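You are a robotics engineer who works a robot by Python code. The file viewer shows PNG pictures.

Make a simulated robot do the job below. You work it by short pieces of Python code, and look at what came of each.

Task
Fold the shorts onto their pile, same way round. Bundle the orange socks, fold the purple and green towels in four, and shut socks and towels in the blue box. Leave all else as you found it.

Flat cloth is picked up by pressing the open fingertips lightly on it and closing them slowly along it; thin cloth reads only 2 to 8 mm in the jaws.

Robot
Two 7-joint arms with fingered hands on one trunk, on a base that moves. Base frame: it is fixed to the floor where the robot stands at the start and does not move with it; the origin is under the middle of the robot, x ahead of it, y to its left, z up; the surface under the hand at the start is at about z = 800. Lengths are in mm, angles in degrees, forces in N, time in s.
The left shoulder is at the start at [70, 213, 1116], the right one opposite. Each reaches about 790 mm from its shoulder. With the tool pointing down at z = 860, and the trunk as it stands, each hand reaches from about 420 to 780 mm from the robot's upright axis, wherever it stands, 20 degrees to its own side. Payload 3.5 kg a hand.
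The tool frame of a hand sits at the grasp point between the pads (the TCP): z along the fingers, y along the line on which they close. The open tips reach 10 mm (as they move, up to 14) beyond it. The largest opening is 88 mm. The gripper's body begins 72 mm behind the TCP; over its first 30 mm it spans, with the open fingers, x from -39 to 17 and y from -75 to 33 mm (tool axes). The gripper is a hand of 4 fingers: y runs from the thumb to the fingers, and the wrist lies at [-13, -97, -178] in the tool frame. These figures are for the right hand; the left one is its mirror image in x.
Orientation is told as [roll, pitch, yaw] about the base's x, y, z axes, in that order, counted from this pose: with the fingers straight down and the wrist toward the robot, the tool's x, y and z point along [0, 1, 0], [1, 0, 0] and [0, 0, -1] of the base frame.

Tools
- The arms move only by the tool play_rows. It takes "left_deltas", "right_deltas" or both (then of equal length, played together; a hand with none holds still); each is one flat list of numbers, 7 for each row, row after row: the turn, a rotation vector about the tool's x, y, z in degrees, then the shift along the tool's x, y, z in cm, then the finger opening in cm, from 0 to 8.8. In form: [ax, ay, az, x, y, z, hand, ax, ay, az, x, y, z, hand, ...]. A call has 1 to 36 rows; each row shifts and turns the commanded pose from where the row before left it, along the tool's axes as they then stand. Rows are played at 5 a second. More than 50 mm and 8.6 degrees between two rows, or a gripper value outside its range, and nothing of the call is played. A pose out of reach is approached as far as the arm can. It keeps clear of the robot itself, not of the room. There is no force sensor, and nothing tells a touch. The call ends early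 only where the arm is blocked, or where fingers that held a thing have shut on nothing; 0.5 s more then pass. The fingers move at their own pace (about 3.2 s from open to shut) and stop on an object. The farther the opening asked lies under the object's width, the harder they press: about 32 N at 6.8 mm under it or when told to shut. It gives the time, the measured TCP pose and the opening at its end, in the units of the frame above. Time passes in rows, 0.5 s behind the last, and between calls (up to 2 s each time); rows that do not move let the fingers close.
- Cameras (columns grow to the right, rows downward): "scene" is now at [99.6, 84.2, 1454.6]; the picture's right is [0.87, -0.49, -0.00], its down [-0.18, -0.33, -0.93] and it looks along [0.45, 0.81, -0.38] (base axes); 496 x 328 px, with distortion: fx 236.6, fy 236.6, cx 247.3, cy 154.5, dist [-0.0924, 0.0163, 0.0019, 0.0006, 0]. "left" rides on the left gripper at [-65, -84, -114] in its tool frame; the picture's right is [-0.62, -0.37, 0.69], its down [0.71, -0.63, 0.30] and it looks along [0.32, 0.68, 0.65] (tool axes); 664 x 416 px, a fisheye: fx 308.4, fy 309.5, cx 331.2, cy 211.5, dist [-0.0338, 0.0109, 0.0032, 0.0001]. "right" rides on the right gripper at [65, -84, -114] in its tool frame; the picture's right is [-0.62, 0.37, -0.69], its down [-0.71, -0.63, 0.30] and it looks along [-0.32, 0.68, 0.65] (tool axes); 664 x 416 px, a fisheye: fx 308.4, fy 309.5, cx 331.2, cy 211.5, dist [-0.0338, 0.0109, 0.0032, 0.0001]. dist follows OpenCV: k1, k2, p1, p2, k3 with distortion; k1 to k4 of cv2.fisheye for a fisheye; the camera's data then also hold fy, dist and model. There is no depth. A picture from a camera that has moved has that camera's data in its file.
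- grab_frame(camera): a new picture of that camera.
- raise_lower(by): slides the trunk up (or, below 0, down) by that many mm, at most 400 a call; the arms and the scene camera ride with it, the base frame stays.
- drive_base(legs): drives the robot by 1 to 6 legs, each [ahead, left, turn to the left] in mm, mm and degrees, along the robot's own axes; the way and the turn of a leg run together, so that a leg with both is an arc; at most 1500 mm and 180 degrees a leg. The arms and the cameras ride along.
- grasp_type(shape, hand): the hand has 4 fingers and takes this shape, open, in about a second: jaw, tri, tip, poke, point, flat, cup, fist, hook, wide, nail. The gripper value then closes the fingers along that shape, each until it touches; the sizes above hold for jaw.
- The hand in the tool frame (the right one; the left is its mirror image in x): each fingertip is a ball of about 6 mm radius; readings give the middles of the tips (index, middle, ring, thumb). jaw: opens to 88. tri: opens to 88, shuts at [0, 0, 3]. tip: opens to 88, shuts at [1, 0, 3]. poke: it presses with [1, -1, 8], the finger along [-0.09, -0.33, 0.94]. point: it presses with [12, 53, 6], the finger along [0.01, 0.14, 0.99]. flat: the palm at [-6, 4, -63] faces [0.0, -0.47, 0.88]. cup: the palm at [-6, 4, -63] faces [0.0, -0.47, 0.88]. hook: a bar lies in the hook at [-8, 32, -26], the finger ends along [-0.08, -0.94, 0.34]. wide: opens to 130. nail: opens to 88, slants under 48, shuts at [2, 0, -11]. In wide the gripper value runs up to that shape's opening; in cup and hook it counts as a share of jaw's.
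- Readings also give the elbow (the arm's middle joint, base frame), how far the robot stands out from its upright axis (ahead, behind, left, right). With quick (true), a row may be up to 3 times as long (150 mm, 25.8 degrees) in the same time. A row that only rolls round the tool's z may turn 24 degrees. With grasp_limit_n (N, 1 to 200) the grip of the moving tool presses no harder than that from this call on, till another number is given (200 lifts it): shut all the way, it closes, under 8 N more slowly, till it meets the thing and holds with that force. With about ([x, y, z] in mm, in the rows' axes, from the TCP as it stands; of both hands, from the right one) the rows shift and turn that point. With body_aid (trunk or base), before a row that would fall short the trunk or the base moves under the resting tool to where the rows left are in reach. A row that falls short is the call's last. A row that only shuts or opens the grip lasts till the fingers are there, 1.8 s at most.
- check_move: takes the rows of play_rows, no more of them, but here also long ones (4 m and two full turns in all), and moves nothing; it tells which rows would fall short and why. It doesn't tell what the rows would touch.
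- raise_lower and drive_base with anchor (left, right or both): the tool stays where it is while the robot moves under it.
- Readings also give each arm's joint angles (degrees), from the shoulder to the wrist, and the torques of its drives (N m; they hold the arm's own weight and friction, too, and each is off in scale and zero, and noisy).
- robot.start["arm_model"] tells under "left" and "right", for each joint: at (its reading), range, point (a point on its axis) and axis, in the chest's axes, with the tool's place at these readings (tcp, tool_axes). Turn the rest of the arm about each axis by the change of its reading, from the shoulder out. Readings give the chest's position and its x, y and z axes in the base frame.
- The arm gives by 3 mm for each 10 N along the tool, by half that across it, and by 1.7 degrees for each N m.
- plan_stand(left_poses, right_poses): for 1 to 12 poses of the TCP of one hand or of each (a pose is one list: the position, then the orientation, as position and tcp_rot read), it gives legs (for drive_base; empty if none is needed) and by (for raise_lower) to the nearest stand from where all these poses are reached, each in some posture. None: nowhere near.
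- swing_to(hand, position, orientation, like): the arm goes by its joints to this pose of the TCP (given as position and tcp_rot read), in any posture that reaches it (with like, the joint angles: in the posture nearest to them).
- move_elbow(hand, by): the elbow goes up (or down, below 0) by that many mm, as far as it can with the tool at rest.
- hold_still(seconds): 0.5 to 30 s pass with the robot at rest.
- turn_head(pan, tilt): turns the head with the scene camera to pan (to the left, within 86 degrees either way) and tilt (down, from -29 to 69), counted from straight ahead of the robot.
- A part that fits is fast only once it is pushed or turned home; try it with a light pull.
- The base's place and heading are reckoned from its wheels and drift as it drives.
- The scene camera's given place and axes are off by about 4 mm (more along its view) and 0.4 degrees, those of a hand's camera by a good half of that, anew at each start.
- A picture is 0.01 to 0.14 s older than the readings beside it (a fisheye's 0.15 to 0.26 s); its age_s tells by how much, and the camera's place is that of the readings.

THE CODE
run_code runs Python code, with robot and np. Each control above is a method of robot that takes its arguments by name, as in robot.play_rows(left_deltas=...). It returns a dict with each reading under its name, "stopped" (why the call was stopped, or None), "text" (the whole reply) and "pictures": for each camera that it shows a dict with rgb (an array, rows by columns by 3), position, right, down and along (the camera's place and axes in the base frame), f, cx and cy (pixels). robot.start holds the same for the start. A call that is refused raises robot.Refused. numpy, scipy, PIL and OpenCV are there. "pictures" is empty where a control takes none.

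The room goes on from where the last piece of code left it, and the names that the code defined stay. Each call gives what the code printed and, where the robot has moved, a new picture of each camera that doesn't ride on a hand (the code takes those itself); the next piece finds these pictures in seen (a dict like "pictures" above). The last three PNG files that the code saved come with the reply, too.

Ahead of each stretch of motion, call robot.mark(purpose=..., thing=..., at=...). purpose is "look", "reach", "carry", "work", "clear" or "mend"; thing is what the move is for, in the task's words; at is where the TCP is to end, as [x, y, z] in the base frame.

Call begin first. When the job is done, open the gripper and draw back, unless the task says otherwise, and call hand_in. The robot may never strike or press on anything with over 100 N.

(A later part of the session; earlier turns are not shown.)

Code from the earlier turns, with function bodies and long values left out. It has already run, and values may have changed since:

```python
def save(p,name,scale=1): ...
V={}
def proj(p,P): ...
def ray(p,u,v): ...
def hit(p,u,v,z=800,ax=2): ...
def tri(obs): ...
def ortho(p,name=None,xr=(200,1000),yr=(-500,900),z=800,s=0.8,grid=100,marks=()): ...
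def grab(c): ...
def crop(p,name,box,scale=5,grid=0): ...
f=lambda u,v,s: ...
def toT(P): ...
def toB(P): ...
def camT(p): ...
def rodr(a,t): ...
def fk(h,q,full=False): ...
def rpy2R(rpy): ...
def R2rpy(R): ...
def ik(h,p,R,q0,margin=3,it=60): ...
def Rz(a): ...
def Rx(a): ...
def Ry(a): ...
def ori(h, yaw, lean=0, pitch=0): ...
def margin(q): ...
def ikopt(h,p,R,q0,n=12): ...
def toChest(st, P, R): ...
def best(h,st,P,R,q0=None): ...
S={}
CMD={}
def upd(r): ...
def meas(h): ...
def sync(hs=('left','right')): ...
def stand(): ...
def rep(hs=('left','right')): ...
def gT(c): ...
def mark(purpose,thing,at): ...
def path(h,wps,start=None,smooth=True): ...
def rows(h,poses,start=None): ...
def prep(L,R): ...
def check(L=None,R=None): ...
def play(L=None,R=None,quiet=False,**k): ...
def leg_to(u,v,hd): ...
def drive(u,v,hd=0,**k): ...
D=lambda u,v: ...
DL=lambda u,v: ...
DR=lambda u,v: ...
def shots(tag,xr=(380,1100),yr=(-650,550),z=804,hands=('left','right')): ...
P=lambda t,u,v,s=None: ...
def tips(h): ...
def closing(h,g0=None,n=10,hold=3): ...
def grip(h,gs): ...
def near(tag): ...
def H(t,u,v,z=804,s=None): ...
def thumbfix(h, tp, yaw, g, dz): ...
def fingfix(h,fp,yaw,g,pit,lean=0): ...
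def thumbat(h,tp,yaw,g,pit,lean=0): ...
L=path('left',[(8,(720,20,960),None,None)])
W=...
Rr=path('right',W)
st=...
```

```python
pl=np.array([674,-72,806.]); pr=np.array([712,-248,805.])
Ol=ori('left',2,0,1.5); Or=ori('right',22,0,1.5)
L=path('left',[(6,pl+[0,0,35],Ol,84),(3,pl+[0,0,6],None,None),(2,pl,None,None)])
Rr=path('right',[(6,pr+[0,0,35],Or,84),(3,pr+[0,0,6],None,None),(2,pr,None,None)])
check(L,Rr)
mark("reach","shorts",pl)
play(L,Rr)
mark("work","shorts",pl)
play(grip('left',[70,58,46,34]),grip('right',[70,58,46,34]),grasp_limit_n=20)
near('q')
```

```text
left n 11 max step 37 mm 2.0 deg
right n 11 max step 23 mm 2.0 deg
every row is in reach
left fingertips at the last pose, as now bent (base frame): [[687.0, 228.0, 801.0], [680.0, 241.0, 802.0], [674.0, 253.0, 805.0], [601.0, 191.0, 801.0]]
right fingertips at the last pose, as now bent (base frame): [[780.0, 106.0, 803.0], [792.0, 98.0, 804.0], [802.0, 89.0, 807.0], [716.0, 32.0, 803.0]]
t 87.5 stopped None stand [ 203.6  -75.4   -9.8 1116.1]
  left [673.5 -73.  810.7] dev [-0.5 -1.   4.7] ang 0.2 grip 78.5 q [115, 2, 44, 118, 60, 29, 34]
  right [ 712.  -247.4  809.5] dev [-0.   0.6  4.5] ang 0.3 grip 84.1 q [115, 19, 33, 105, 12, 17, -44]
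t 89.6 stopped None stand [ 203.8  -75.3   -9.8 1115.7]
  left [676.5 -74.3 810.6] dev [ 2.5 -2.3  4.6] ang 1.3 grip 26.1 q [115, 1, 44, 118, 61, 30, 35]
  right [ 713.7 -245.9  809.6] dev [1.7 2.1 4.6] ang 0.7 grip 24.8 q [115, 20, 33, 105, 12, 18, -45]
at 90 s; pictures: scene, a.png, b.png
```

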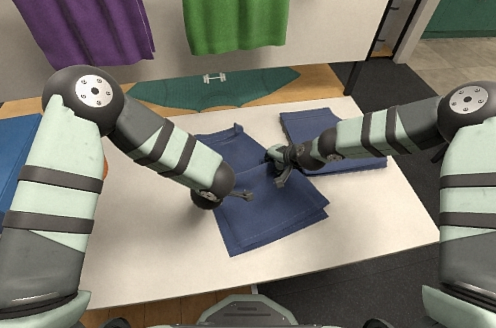

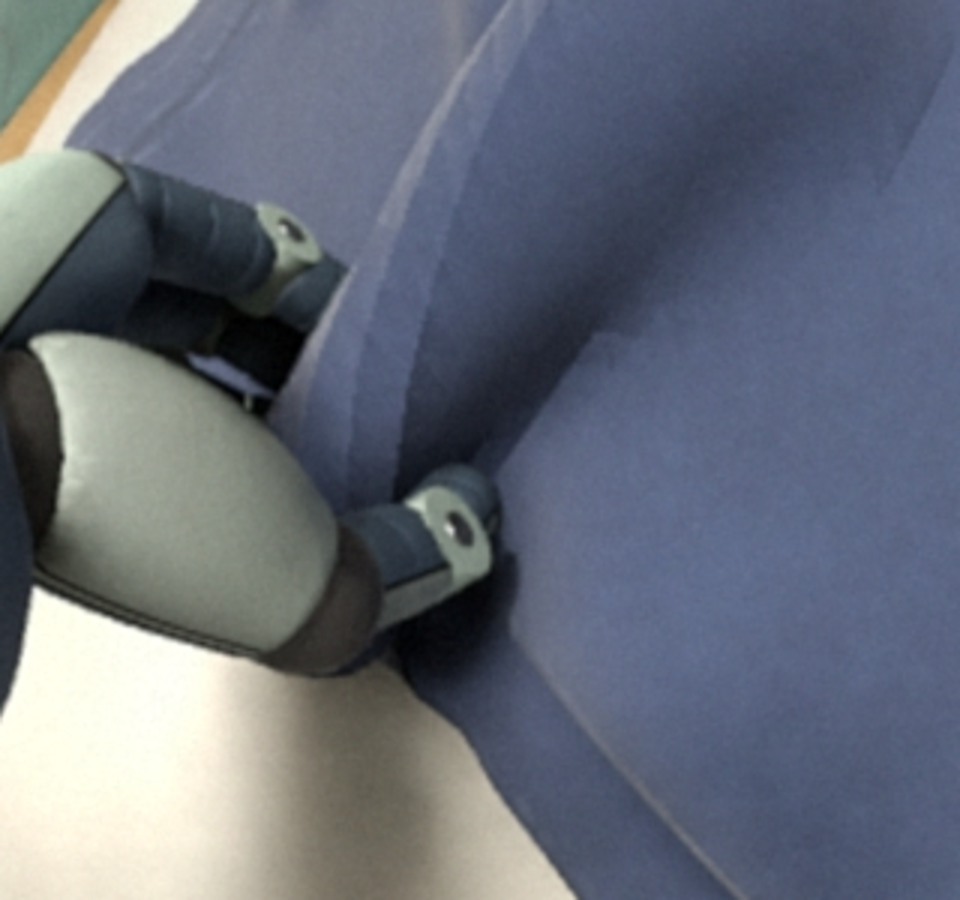

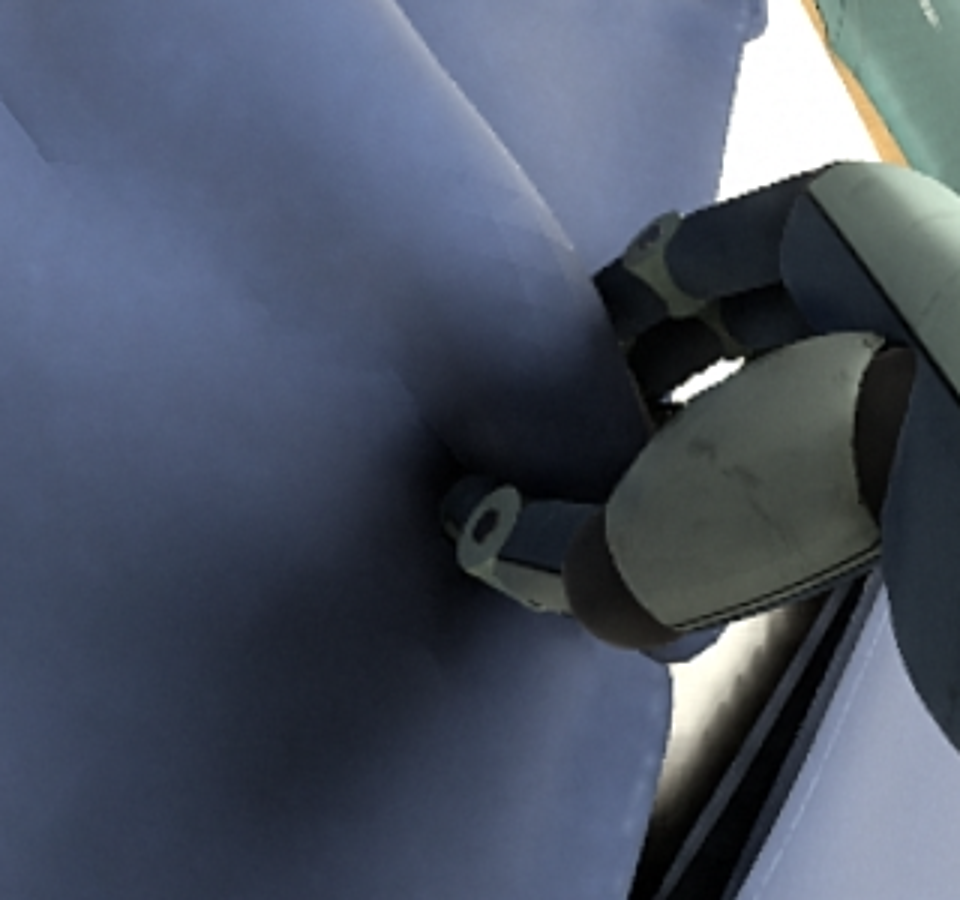

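```python
play(grip('left',[0,0]),grip('right',[0,0]),grasp_limit_n=20)
for h in('left','right'): print(S[h+'_fingertips'])
mark("carry","shorts",(705,-105,1065))
L=path('left',[(4,(675,-73,850),None,0),(5,(680,-78,960),ori('left',-2,0,8),0),(6,(705,-105,1065),ori('left',-18,0,22),0)])
Rr=path('right',[(4,(712,-248,850),None,0),(5,(706,-256,960),ori('right',16,0,8),0),(6,(674,-282,1065),ori('right',-2,0,22),0)])
check(L,Rr); play(L,Rr); shots('r')
```

```text
t 91.2 stopped None stand [ 203.6  -75.4   -9.8 1115.8]
  left [675.7 -74.2 811.1] dev [ 1.7 -2.2  5.1] ang 1.2 grip 17.6 q [115, 1, 44, 118, 61, 30, 34]
  right [ 713.2 -246.2  809.8] dev [1.2 1.8 4.8] ang 0.8 grip 15.7 q [115, 20, 33, 105, 12, 17, -45]
[[-5.1, 16.1, 1.9], [8.6, 14.2, 1.6], [23.3, 13.2, 0.8], [-1.2, -3.9, -1.6]]
[[4.7, 12.7, 2.2], [-8.7, 12.9, 3.0], [-23.1, 10.7, 1.5], [0.8, -4.7, 0.3]]
left n 15 max step 24 mm 3.5 deg
right n 15 max step 25 mm 3.8 deg
every row is in reach
left fingertips at the last pose, as now bent (base frame): [[700.0, 192.0, 1066.0], [697.0, 205.0, 1066.0], [693.0, 220.0, 1067.0], [680.0, 193.0, 1062.0]]
right fingertips at the last pose, as now bent (base frame): [[739.0, 31.0, 1068.0], [745.0, 18.0, 1067.0], [748.0, 4.0, 1068.0], [725.0, 21.0, 1063.0]]
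t 96.2 stopped None stand [ 203.6  -75.4   -9.8 1116.3]
  left [ 703.5 -104.  1062.7] dev [-1.5  1.  -2.3] ang 0.5 grip 13.0 q [146, 20, 59, 128, 58, 23, 8]
  right [ 673.4 -280.3 1065.4] dev [-0.6  1.7  0.4] ang 0.2 grip 10.6 q [159, 25, 40, 133, 41, 22, -1]
at 99 s; pictures: scene, a.png, b.png, c.png
```

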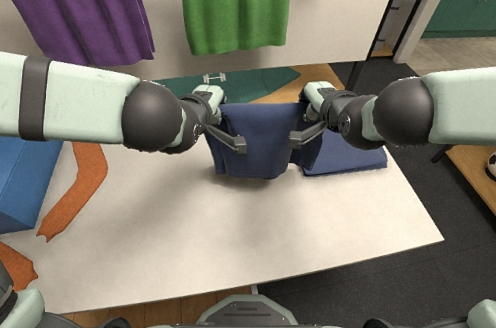

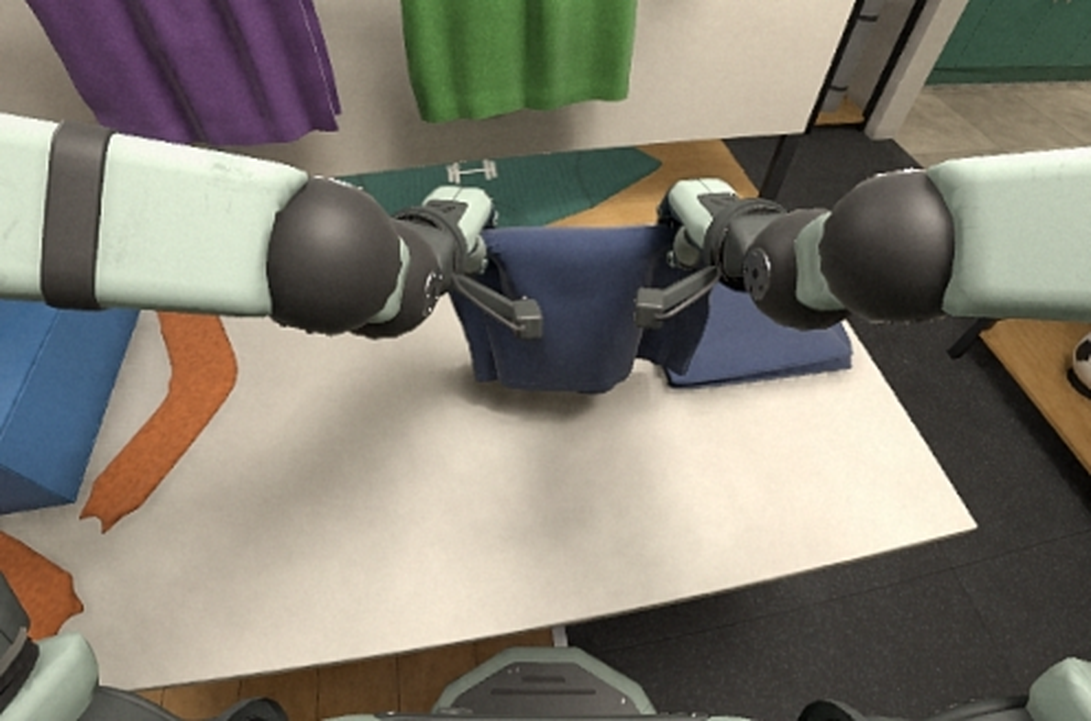

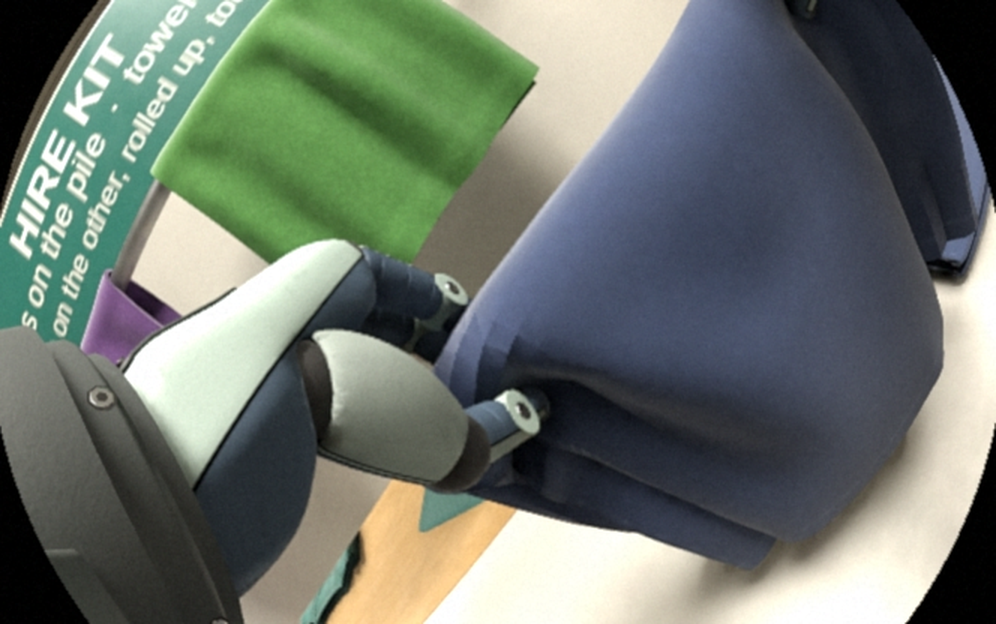

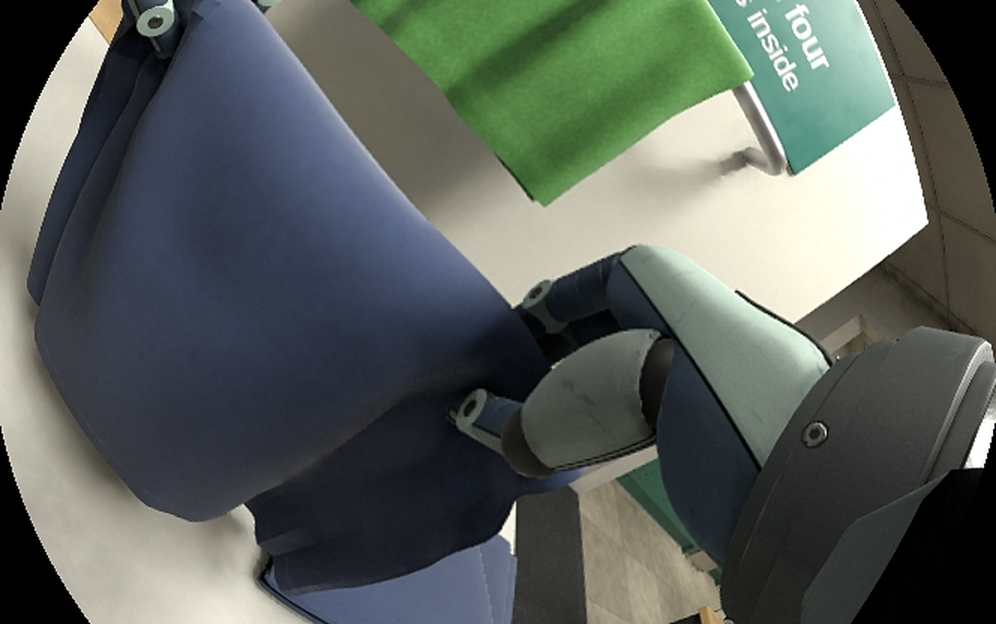

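```python
print(tri([P('r',605,391),P('rr',195,521)]),tri([P('r',477,381),P('rl',755,569),P('rr',28,290)]),tri([P('r',685,371),P('rr',285,592)]),tri([P('r',505,388),P('rl',795,540),P('rr',36,335)]))
print('green top R',tri([P('rr',752,75),(camT(V['a']),*f(586,293,2.2))]),'green BR',tri([P('rr',543,207),P('rl',539,69),P('r',627,96)]))
ortho(V['h'],'a.png',xr=(600,1000),yr=(-700,-250),z=824,s=2,grid=50)
```

```text
(array([ 698.4, -259.4,  795.6]), [11.2, 11.2]) (array([695.6, -81.9, 866.6]), [6.2, 4.2, 2.1]) (array([ 648.2, -319. ,  901.3]), [4.6, 4.6]) (array([ 678.8, -112.5,  873. ]), [2.4, 1.7, 2.8])
green top R (array([ 959.2, -320.3, 1316.2]), [2.7, 2.7]) green BR (array([ 946.2, -311.5, 1089.6]), [8.5, 6.4, 2.2])
at 99 s; pictures: a.png
```

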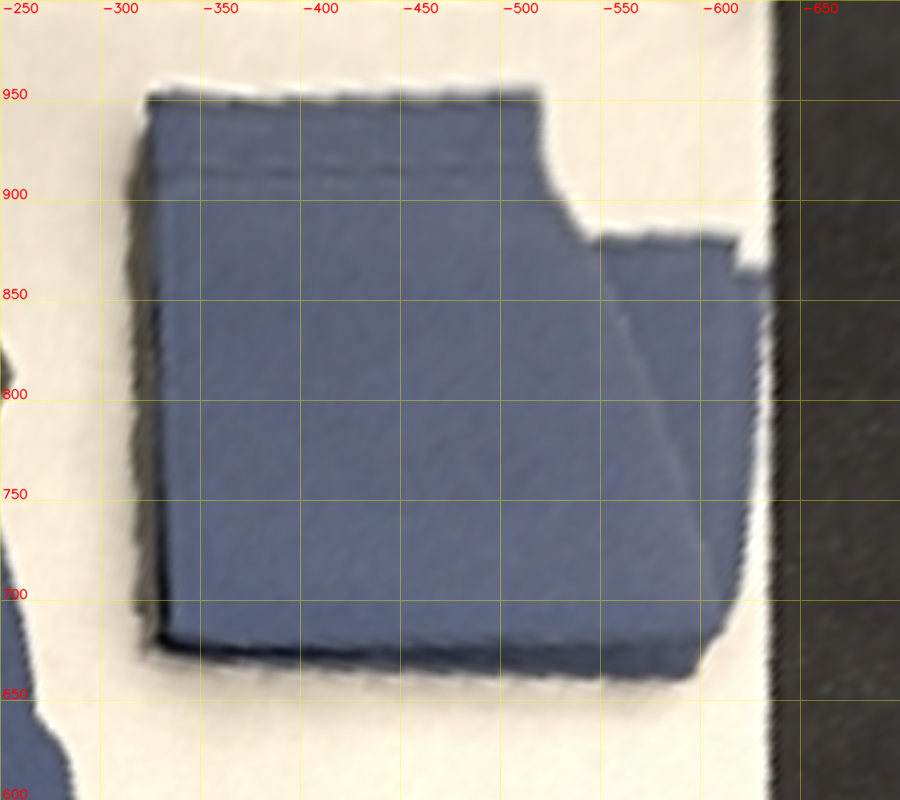

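```python
mark("carry","shorts",(695,-365,1065))
drive(197,-422,0); shots('s')
ortho(V['s'],'b.png',xr=(400,1050),yr=(-750,-100),z=824,s=1.4,grid=50)
```

```text
t 101.8 stopped None stand [ 199.6 -429.5   -0.1 1116.5]
  left [ 694.1 -370.1 1062.6] dev [-1.5  1.  -2.3] ang 0.0 grip 13.0 q [146, 20, 59, 128, 58, 22, 8]
  right [ 693.7 -548.9 1065.8] dev [-0.6  1.7  0.4] ang 0.0 grip 10.4 q [159, 25, 40, 133, 41, 22, -1]
at 104 s; pictures: scene, a.png, c.png, b.png
```

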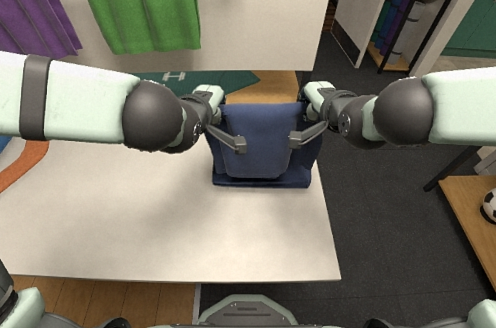

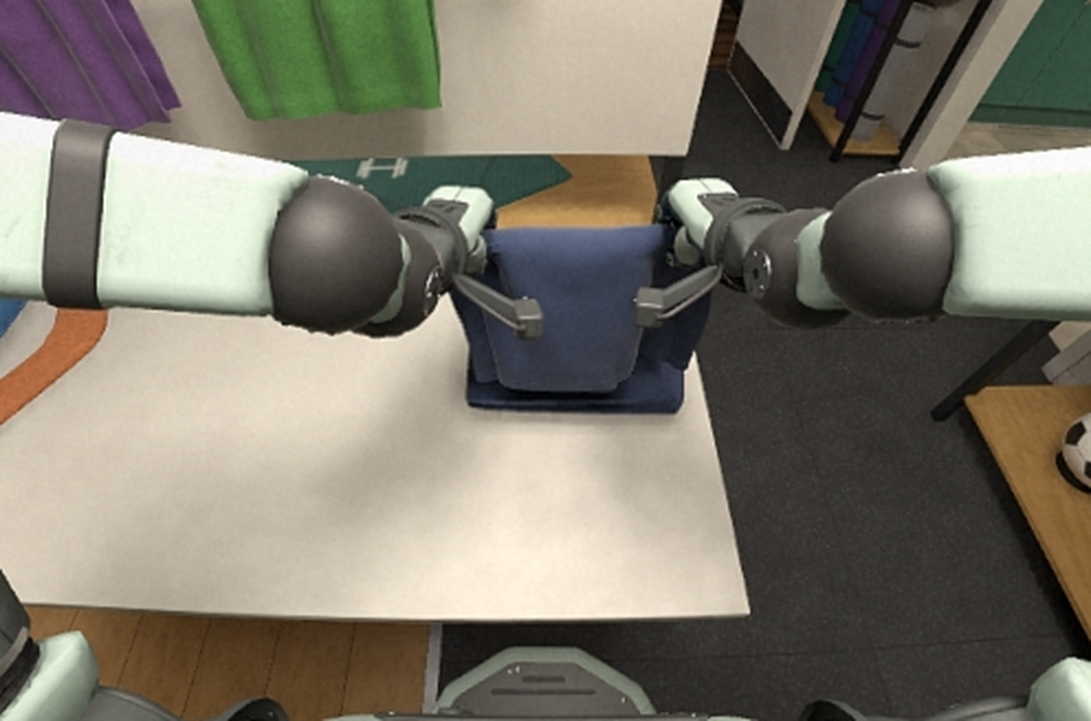

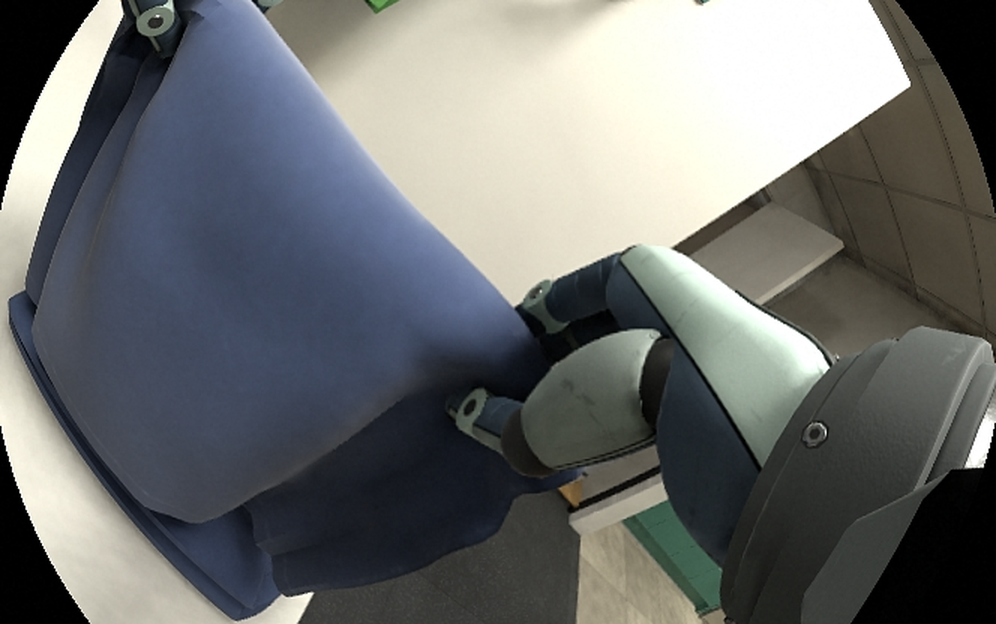

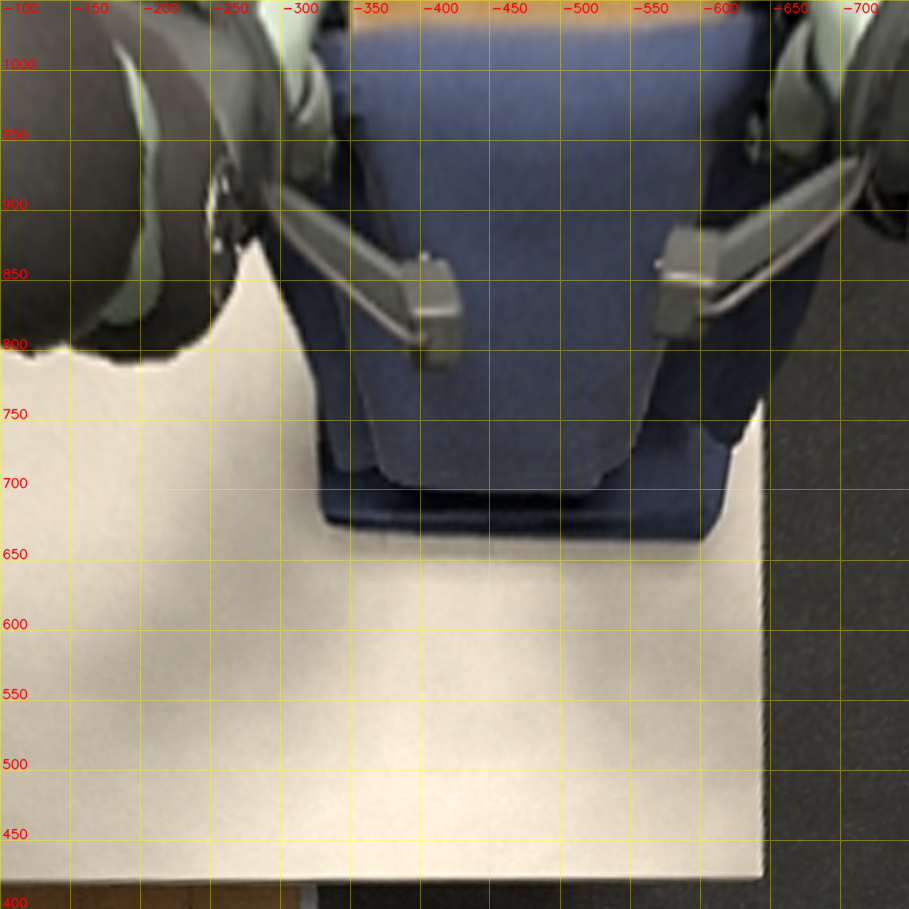

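```python
vl,vr=-370,-551
def both(W):
    return (path('left',[(n,(u,vl,z),ori('left',-8,0,pt),0) for n,u,z,pt in W]),path('right',[(n,(u-6,vr,z),ori('right',6,0,pt),0) for n,u,z,pt in W]))
W=[(5,830,1082,24),(6,953,1078,26),(3,955,1066,26),(4,935,1025,27),(5,862,955,30),(5,785,888,34),(5,724,850,36)]
L,Rr=both(W); check(L,Rr)
```

```text
left n 33 max step 35 mm 0.8 deg
right n 33 max step 34 mm 0.8 deg
every row is in reach
left fingertips at the last pose, as now bent (base frame): [[826.0, -43.0, 854.0], [819.0, -29.0, 852.0], [813.0, -16.0, 853.0], [808.0, -43.0, 847.0]]
right fingertips at the last pose, as now bent (base frame): [[888.0, -197.0, 856.0], [894.0, -210.0, 854.0], [899.0, -223.0, 855.0], [877.0, -208.0, 848.0]]
at 104 s; pictures: scene
```

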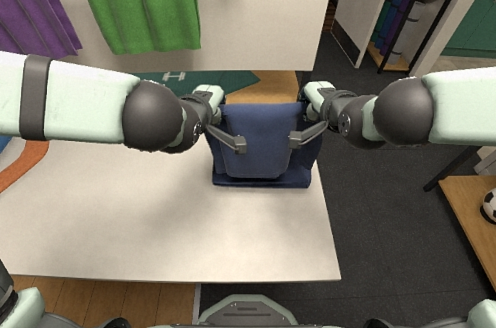

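```python
mark("carry","shorts",(724,-370,850))
play(L[:20],Rr[:20]); shots('t')
```

```text
t 108.4 stopped None stand [ 199.7 -429.6   -0.1 1115.2]
  left [ 909.9 -371.   996.5] dev [-1.3 -1.  -2. ] ang 0.3 grip 12.6 q [118, 13, 48, 80, 28, 24, -30]
  right [ 904.6 -551.6  998.8] dev [-0.6 -0.6  0.3] ang 0.3 grip 10.4 q [126, 15, 34, 86, 19, 23, -24]
at 109 s; pictures: scene, a.png, b.png, c.png
```

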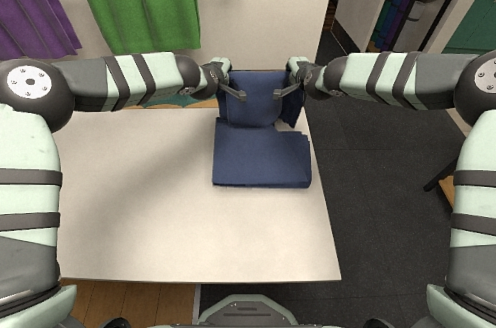

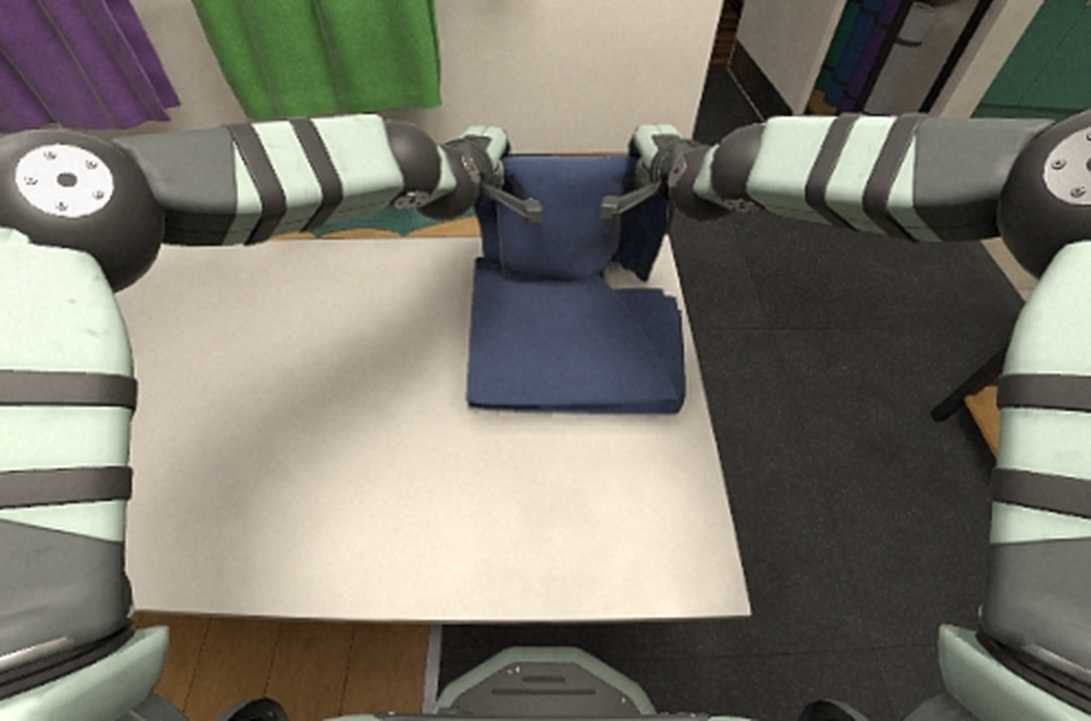

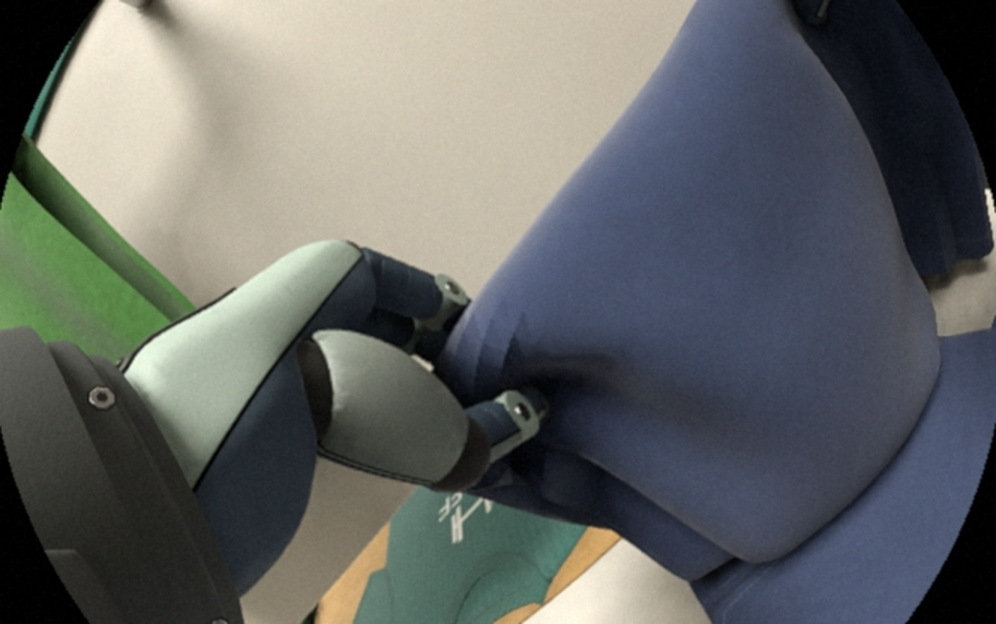

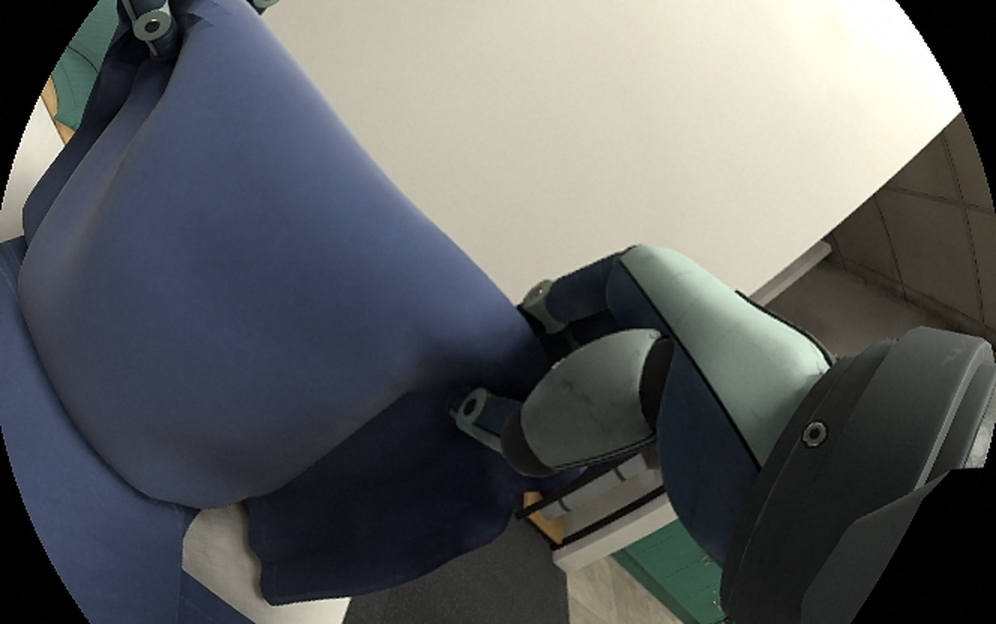

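```python
play(L[20:],Rr[20:]); shots('u')
```

```text
t 111.9 stopped None stand [ 199.7 -429.6   -0.1 1116.6]
  left [ 723.1 -370.6  848.6] dev [-0.9 -0.6 -1.4] ang 0.1 grip 12.1 q [104, 15, 41, 120, 25, 80, -19]
  right [ 717.2 -550.8  851. ] dev [-0.8  0.2  1. ] ang 0.3 grip 10.4 q [116, 7, 15, 125, -3, 80, -21]
at 112 s; pictures: scene, a.png, b.png, c.png
```

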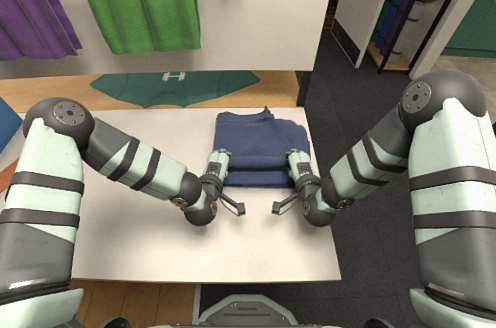

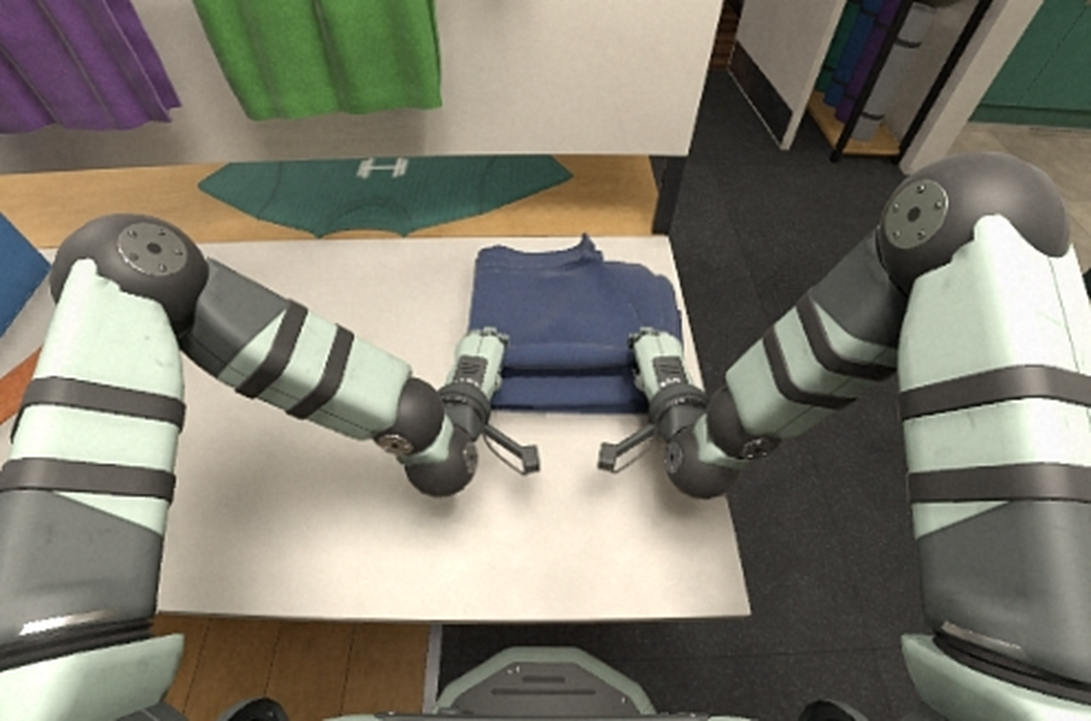

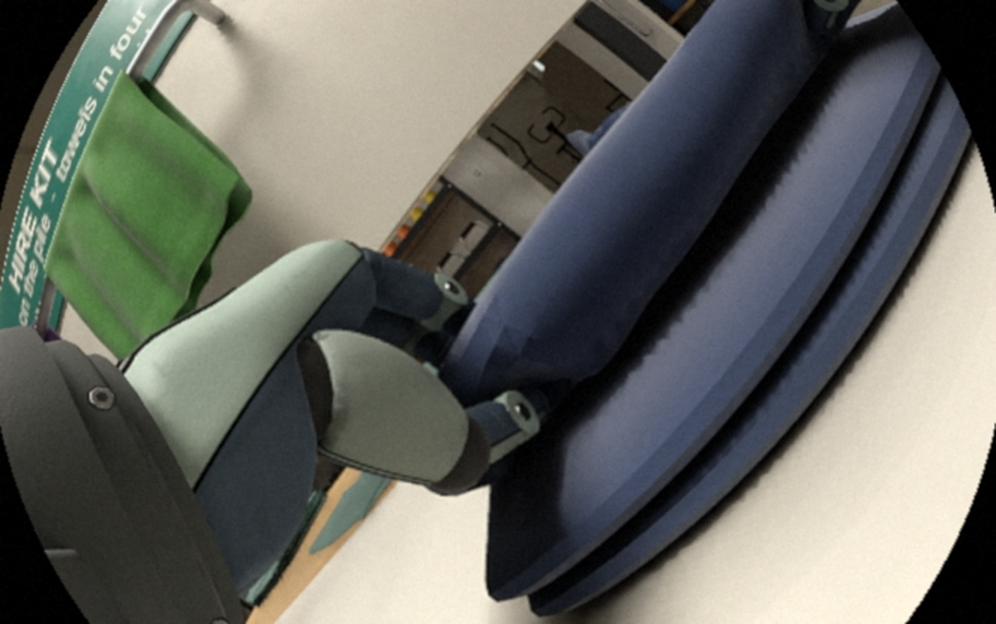

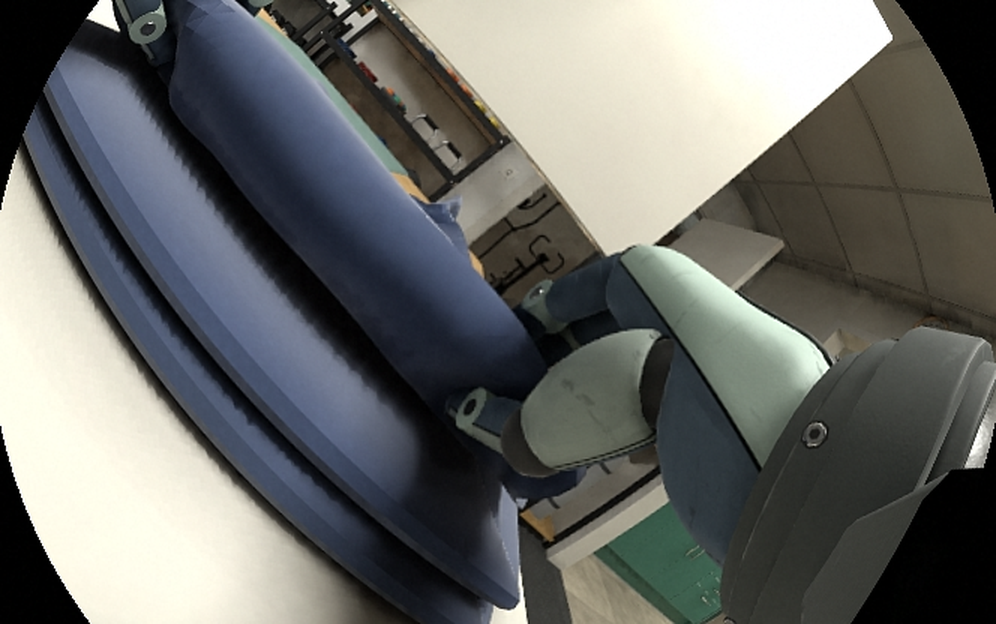

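```python
ortho(V['u'],'a.png',xr=(600,1020),yr=(-700,-250),z=838,s=2,grid=50)
print(H('u',560,368,865),H('u',560,368,850),H('u',560,411,815),H('u',485,247,845))
```

```text
[ 708.1 -451.6  865. ] [ 718.5 -452.2  850. ] [ 674.3 -452.1  815. ] [ 958.2 -337.3  845. ]
at 112 s; pictures: a.png
```

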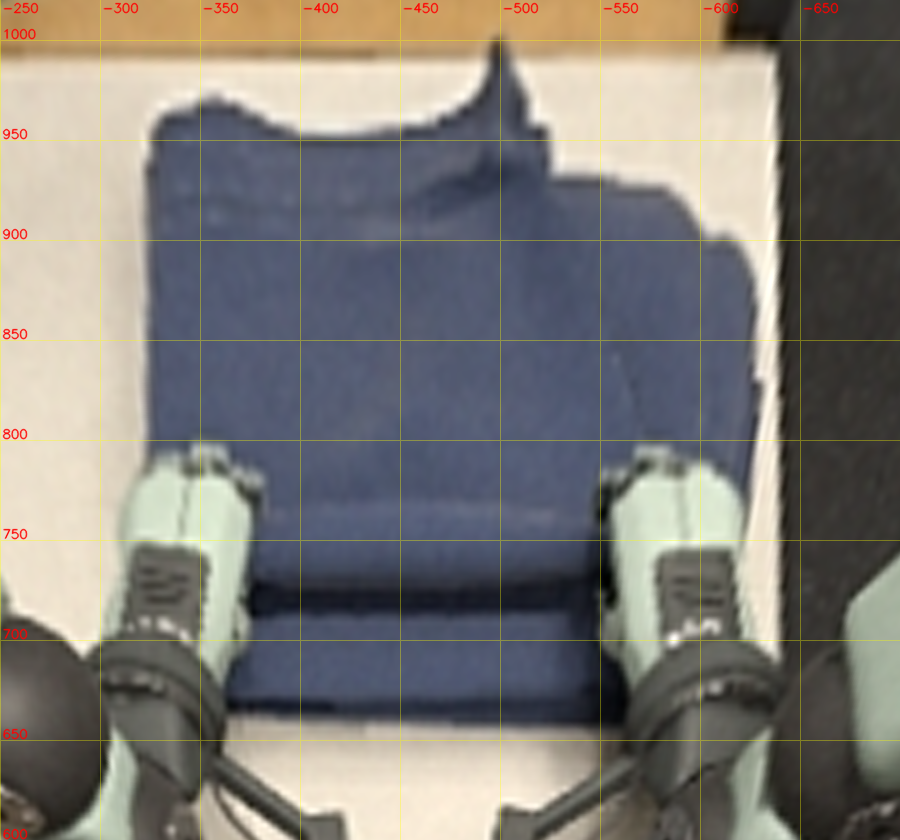

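```python
mark("carry","shorts",(711,-370,845))
L=path('left',[(4,(711,vl,846),ori('left',-8,0,38),0)]); Rr=path('right',[(4,(705,vr,844),ori('right',6,0,38),0)])
play(L,Rr,quiet=True)
def release_up(h,g1=50,n=9,g0=10):
    p,R,g=CMD[h]; y=R[:,1]
    return [(p+y*(gg-g0)/2*0.85,R,gg) for gg in np.linspace(g0+5,g1,n)]
L=release_up('left'); Rr=release_up('right')
pl,pr=L[-1][0],Rr[-1][0]; print(pl,pr)
L+=path('left',[(6,pl+[-62,0,0],ori('left',-12,0,34),55),(5,pl+[-85,15,60],ori('left',-15,0,20),70)],start=L[-1])
Rr+=path('right',[(6,pr+[-62,0,0],ori('right',10,0,34),55),(5,pr+[-85,-15,60],ori('right',15,0,20),70)],start=Rr[-1])
check(L,Rr)
```

```text
[ 724.3 -371.9  856.5] [ 718.3 -549.6  854.5]
left n 20 max step 19 mm 2.9 deg
right n 20 max step 19 mm 3.0 deg
right hand would fall short: row 18, 19, 20 (row 18: joint 4 at its end (1 is at the shoulder); short by 17.0 mm and 3.0 degrees; the last pose is in reach with the trunk moved by 50.0 mm; with body_aid the robot looks for a place from which the rows are in reach)
left fingertips at the last pose, as now bent (base frame): [[745.0, -65.0, 917.0], [739.0, -52.0, 916.0], [734.0, -39.0, 917.0], [726.0, -66.0, 914.0]]
right fingertips at the last pose, as now bent (base frame): [[816.0, -243.0, 917.0], [824.0, -254.0, 916.0], [832.0, -267.0, 917.0], [805.0, -256.0, 913.0]]
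at 113 s; pictures: scene
```

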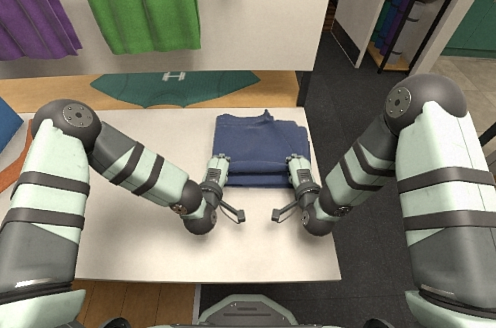

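```python
L=release_up('left'); Rr=release_up('right')
L+=path('left',[(6,pl+[-52,0,0],ori('left',-12,0,33),55),(6,pl+[-52,20,80],ori('left',-20,0,10),70)],start=L[-1])
Rr+=path('right',[(6,pr+[-50,0,0],ori('right',12,0,33),55),(6,pr+[-45,0,80],ori('right',25,0,10),70)],start=Rr[-1])
r=check(L,Rr)
if 'fall short' not in r['text']:
    mark("clear","shorts",L[-1][0]); play(L,Rr); shots('v')
    ortho(V['v'],'c.png',xr=(600,1020),yr=(-700,-250),z=835,s=2,grid=50)
```

```text
left n 21 max step 20 mm 4.1 deg
right n 21 max step 19 mm 4.4 deg
right hand would fall short: row 16, 17, 18, 19, 20, 21 (row 16: the arm would meet the robot's body; short by 3.0 mm and 2.0 degrees; another posture of the arm reaches the last pose; with body_aid the robot looks for a place from which the rows are in reach)
left fingertips at the last pose, as now bent (base frame): [[773.0, -48.0, 935.0], [768.0, -35.0, 934.0], [764.0, -22.0, 936.0], [753.0, -48.0, 934.0]]
right fingertips at the last pose, as now bent (base frame): [[844.0, -212.0, 935.0], [854.0, -222.0, 934.0], [864.0, -233.0, 936.0], [836.0, -227.0, 934.0]]
at 113 s; pictures: scene
```

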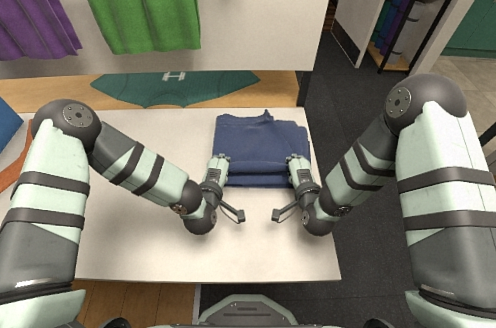

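```python
L=release_up('left'); Rr0=release_up('right')
L+=path('left',[(6,pl+[-50,0,0],ori('left',-12,0,33),55),(6,pl+[-35,20,80],ori('left',-20,0,10),70)],start=L[-1])
for du,dv,yw,pt in [(-25,-20,15,15),(-20,-30,10,15),(-10,0,15,20),(0,-30,0,20)]:
    Rr=Rr0+path('right',[(6,pr+[-48,0,0],ori('right',8,0,33),55),(6,pr+[du,dv,80],ori('right',yw,0,pt),70)],start=Rr0[-1])
    r=check(L,Rr)
    if 'fall short' not in r['text']:
        mark("clear","shorts",L[-1][0]); play(L,Rr); shots('v')
        ortho(V['v'],'c.png',xr=(600,1020),yr=(-700,-250),z=835,s=2,grid=50); break
```

```text
left n 21 max step 20 mm 4.1 deg
right n 21 max step 21 mm 3.2 deg
every row is in reach
left fingertips at the last pose, as now bent (base frame): [[788.0, -41.0, 934.0], [783.0, -27.0, 934.0], [780.0, -15.0, 935.0], [769.0, -41.0, 934.0]]
right fingertips at the last pose, as now bent (base frame): [[873.0, -223.0, 936.0], [881.0, -234.0, 935.0], [888.0, -247.0, 937.0], [862.0, -237.0, 934.0]]
t 118.1 stopped None stand [ 199.7 -429.6   -0.1 1117.4]
  left [ 688.5 -352.9  934.6] dev [-0.8 -1.  -1.9] ang 0.3 grip 70.6 q [106, 38, 80, 125, 63, 32, -28]
  right [ 693.4 -569.8  935.4] dev [ 0.1 -0.2  0.9] ang 0.2 grip 70.4 q [145, 19, 17, 132, 9, 34, -21]
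at 118 s; pictures: scene, a.png, b.png, c.png
```

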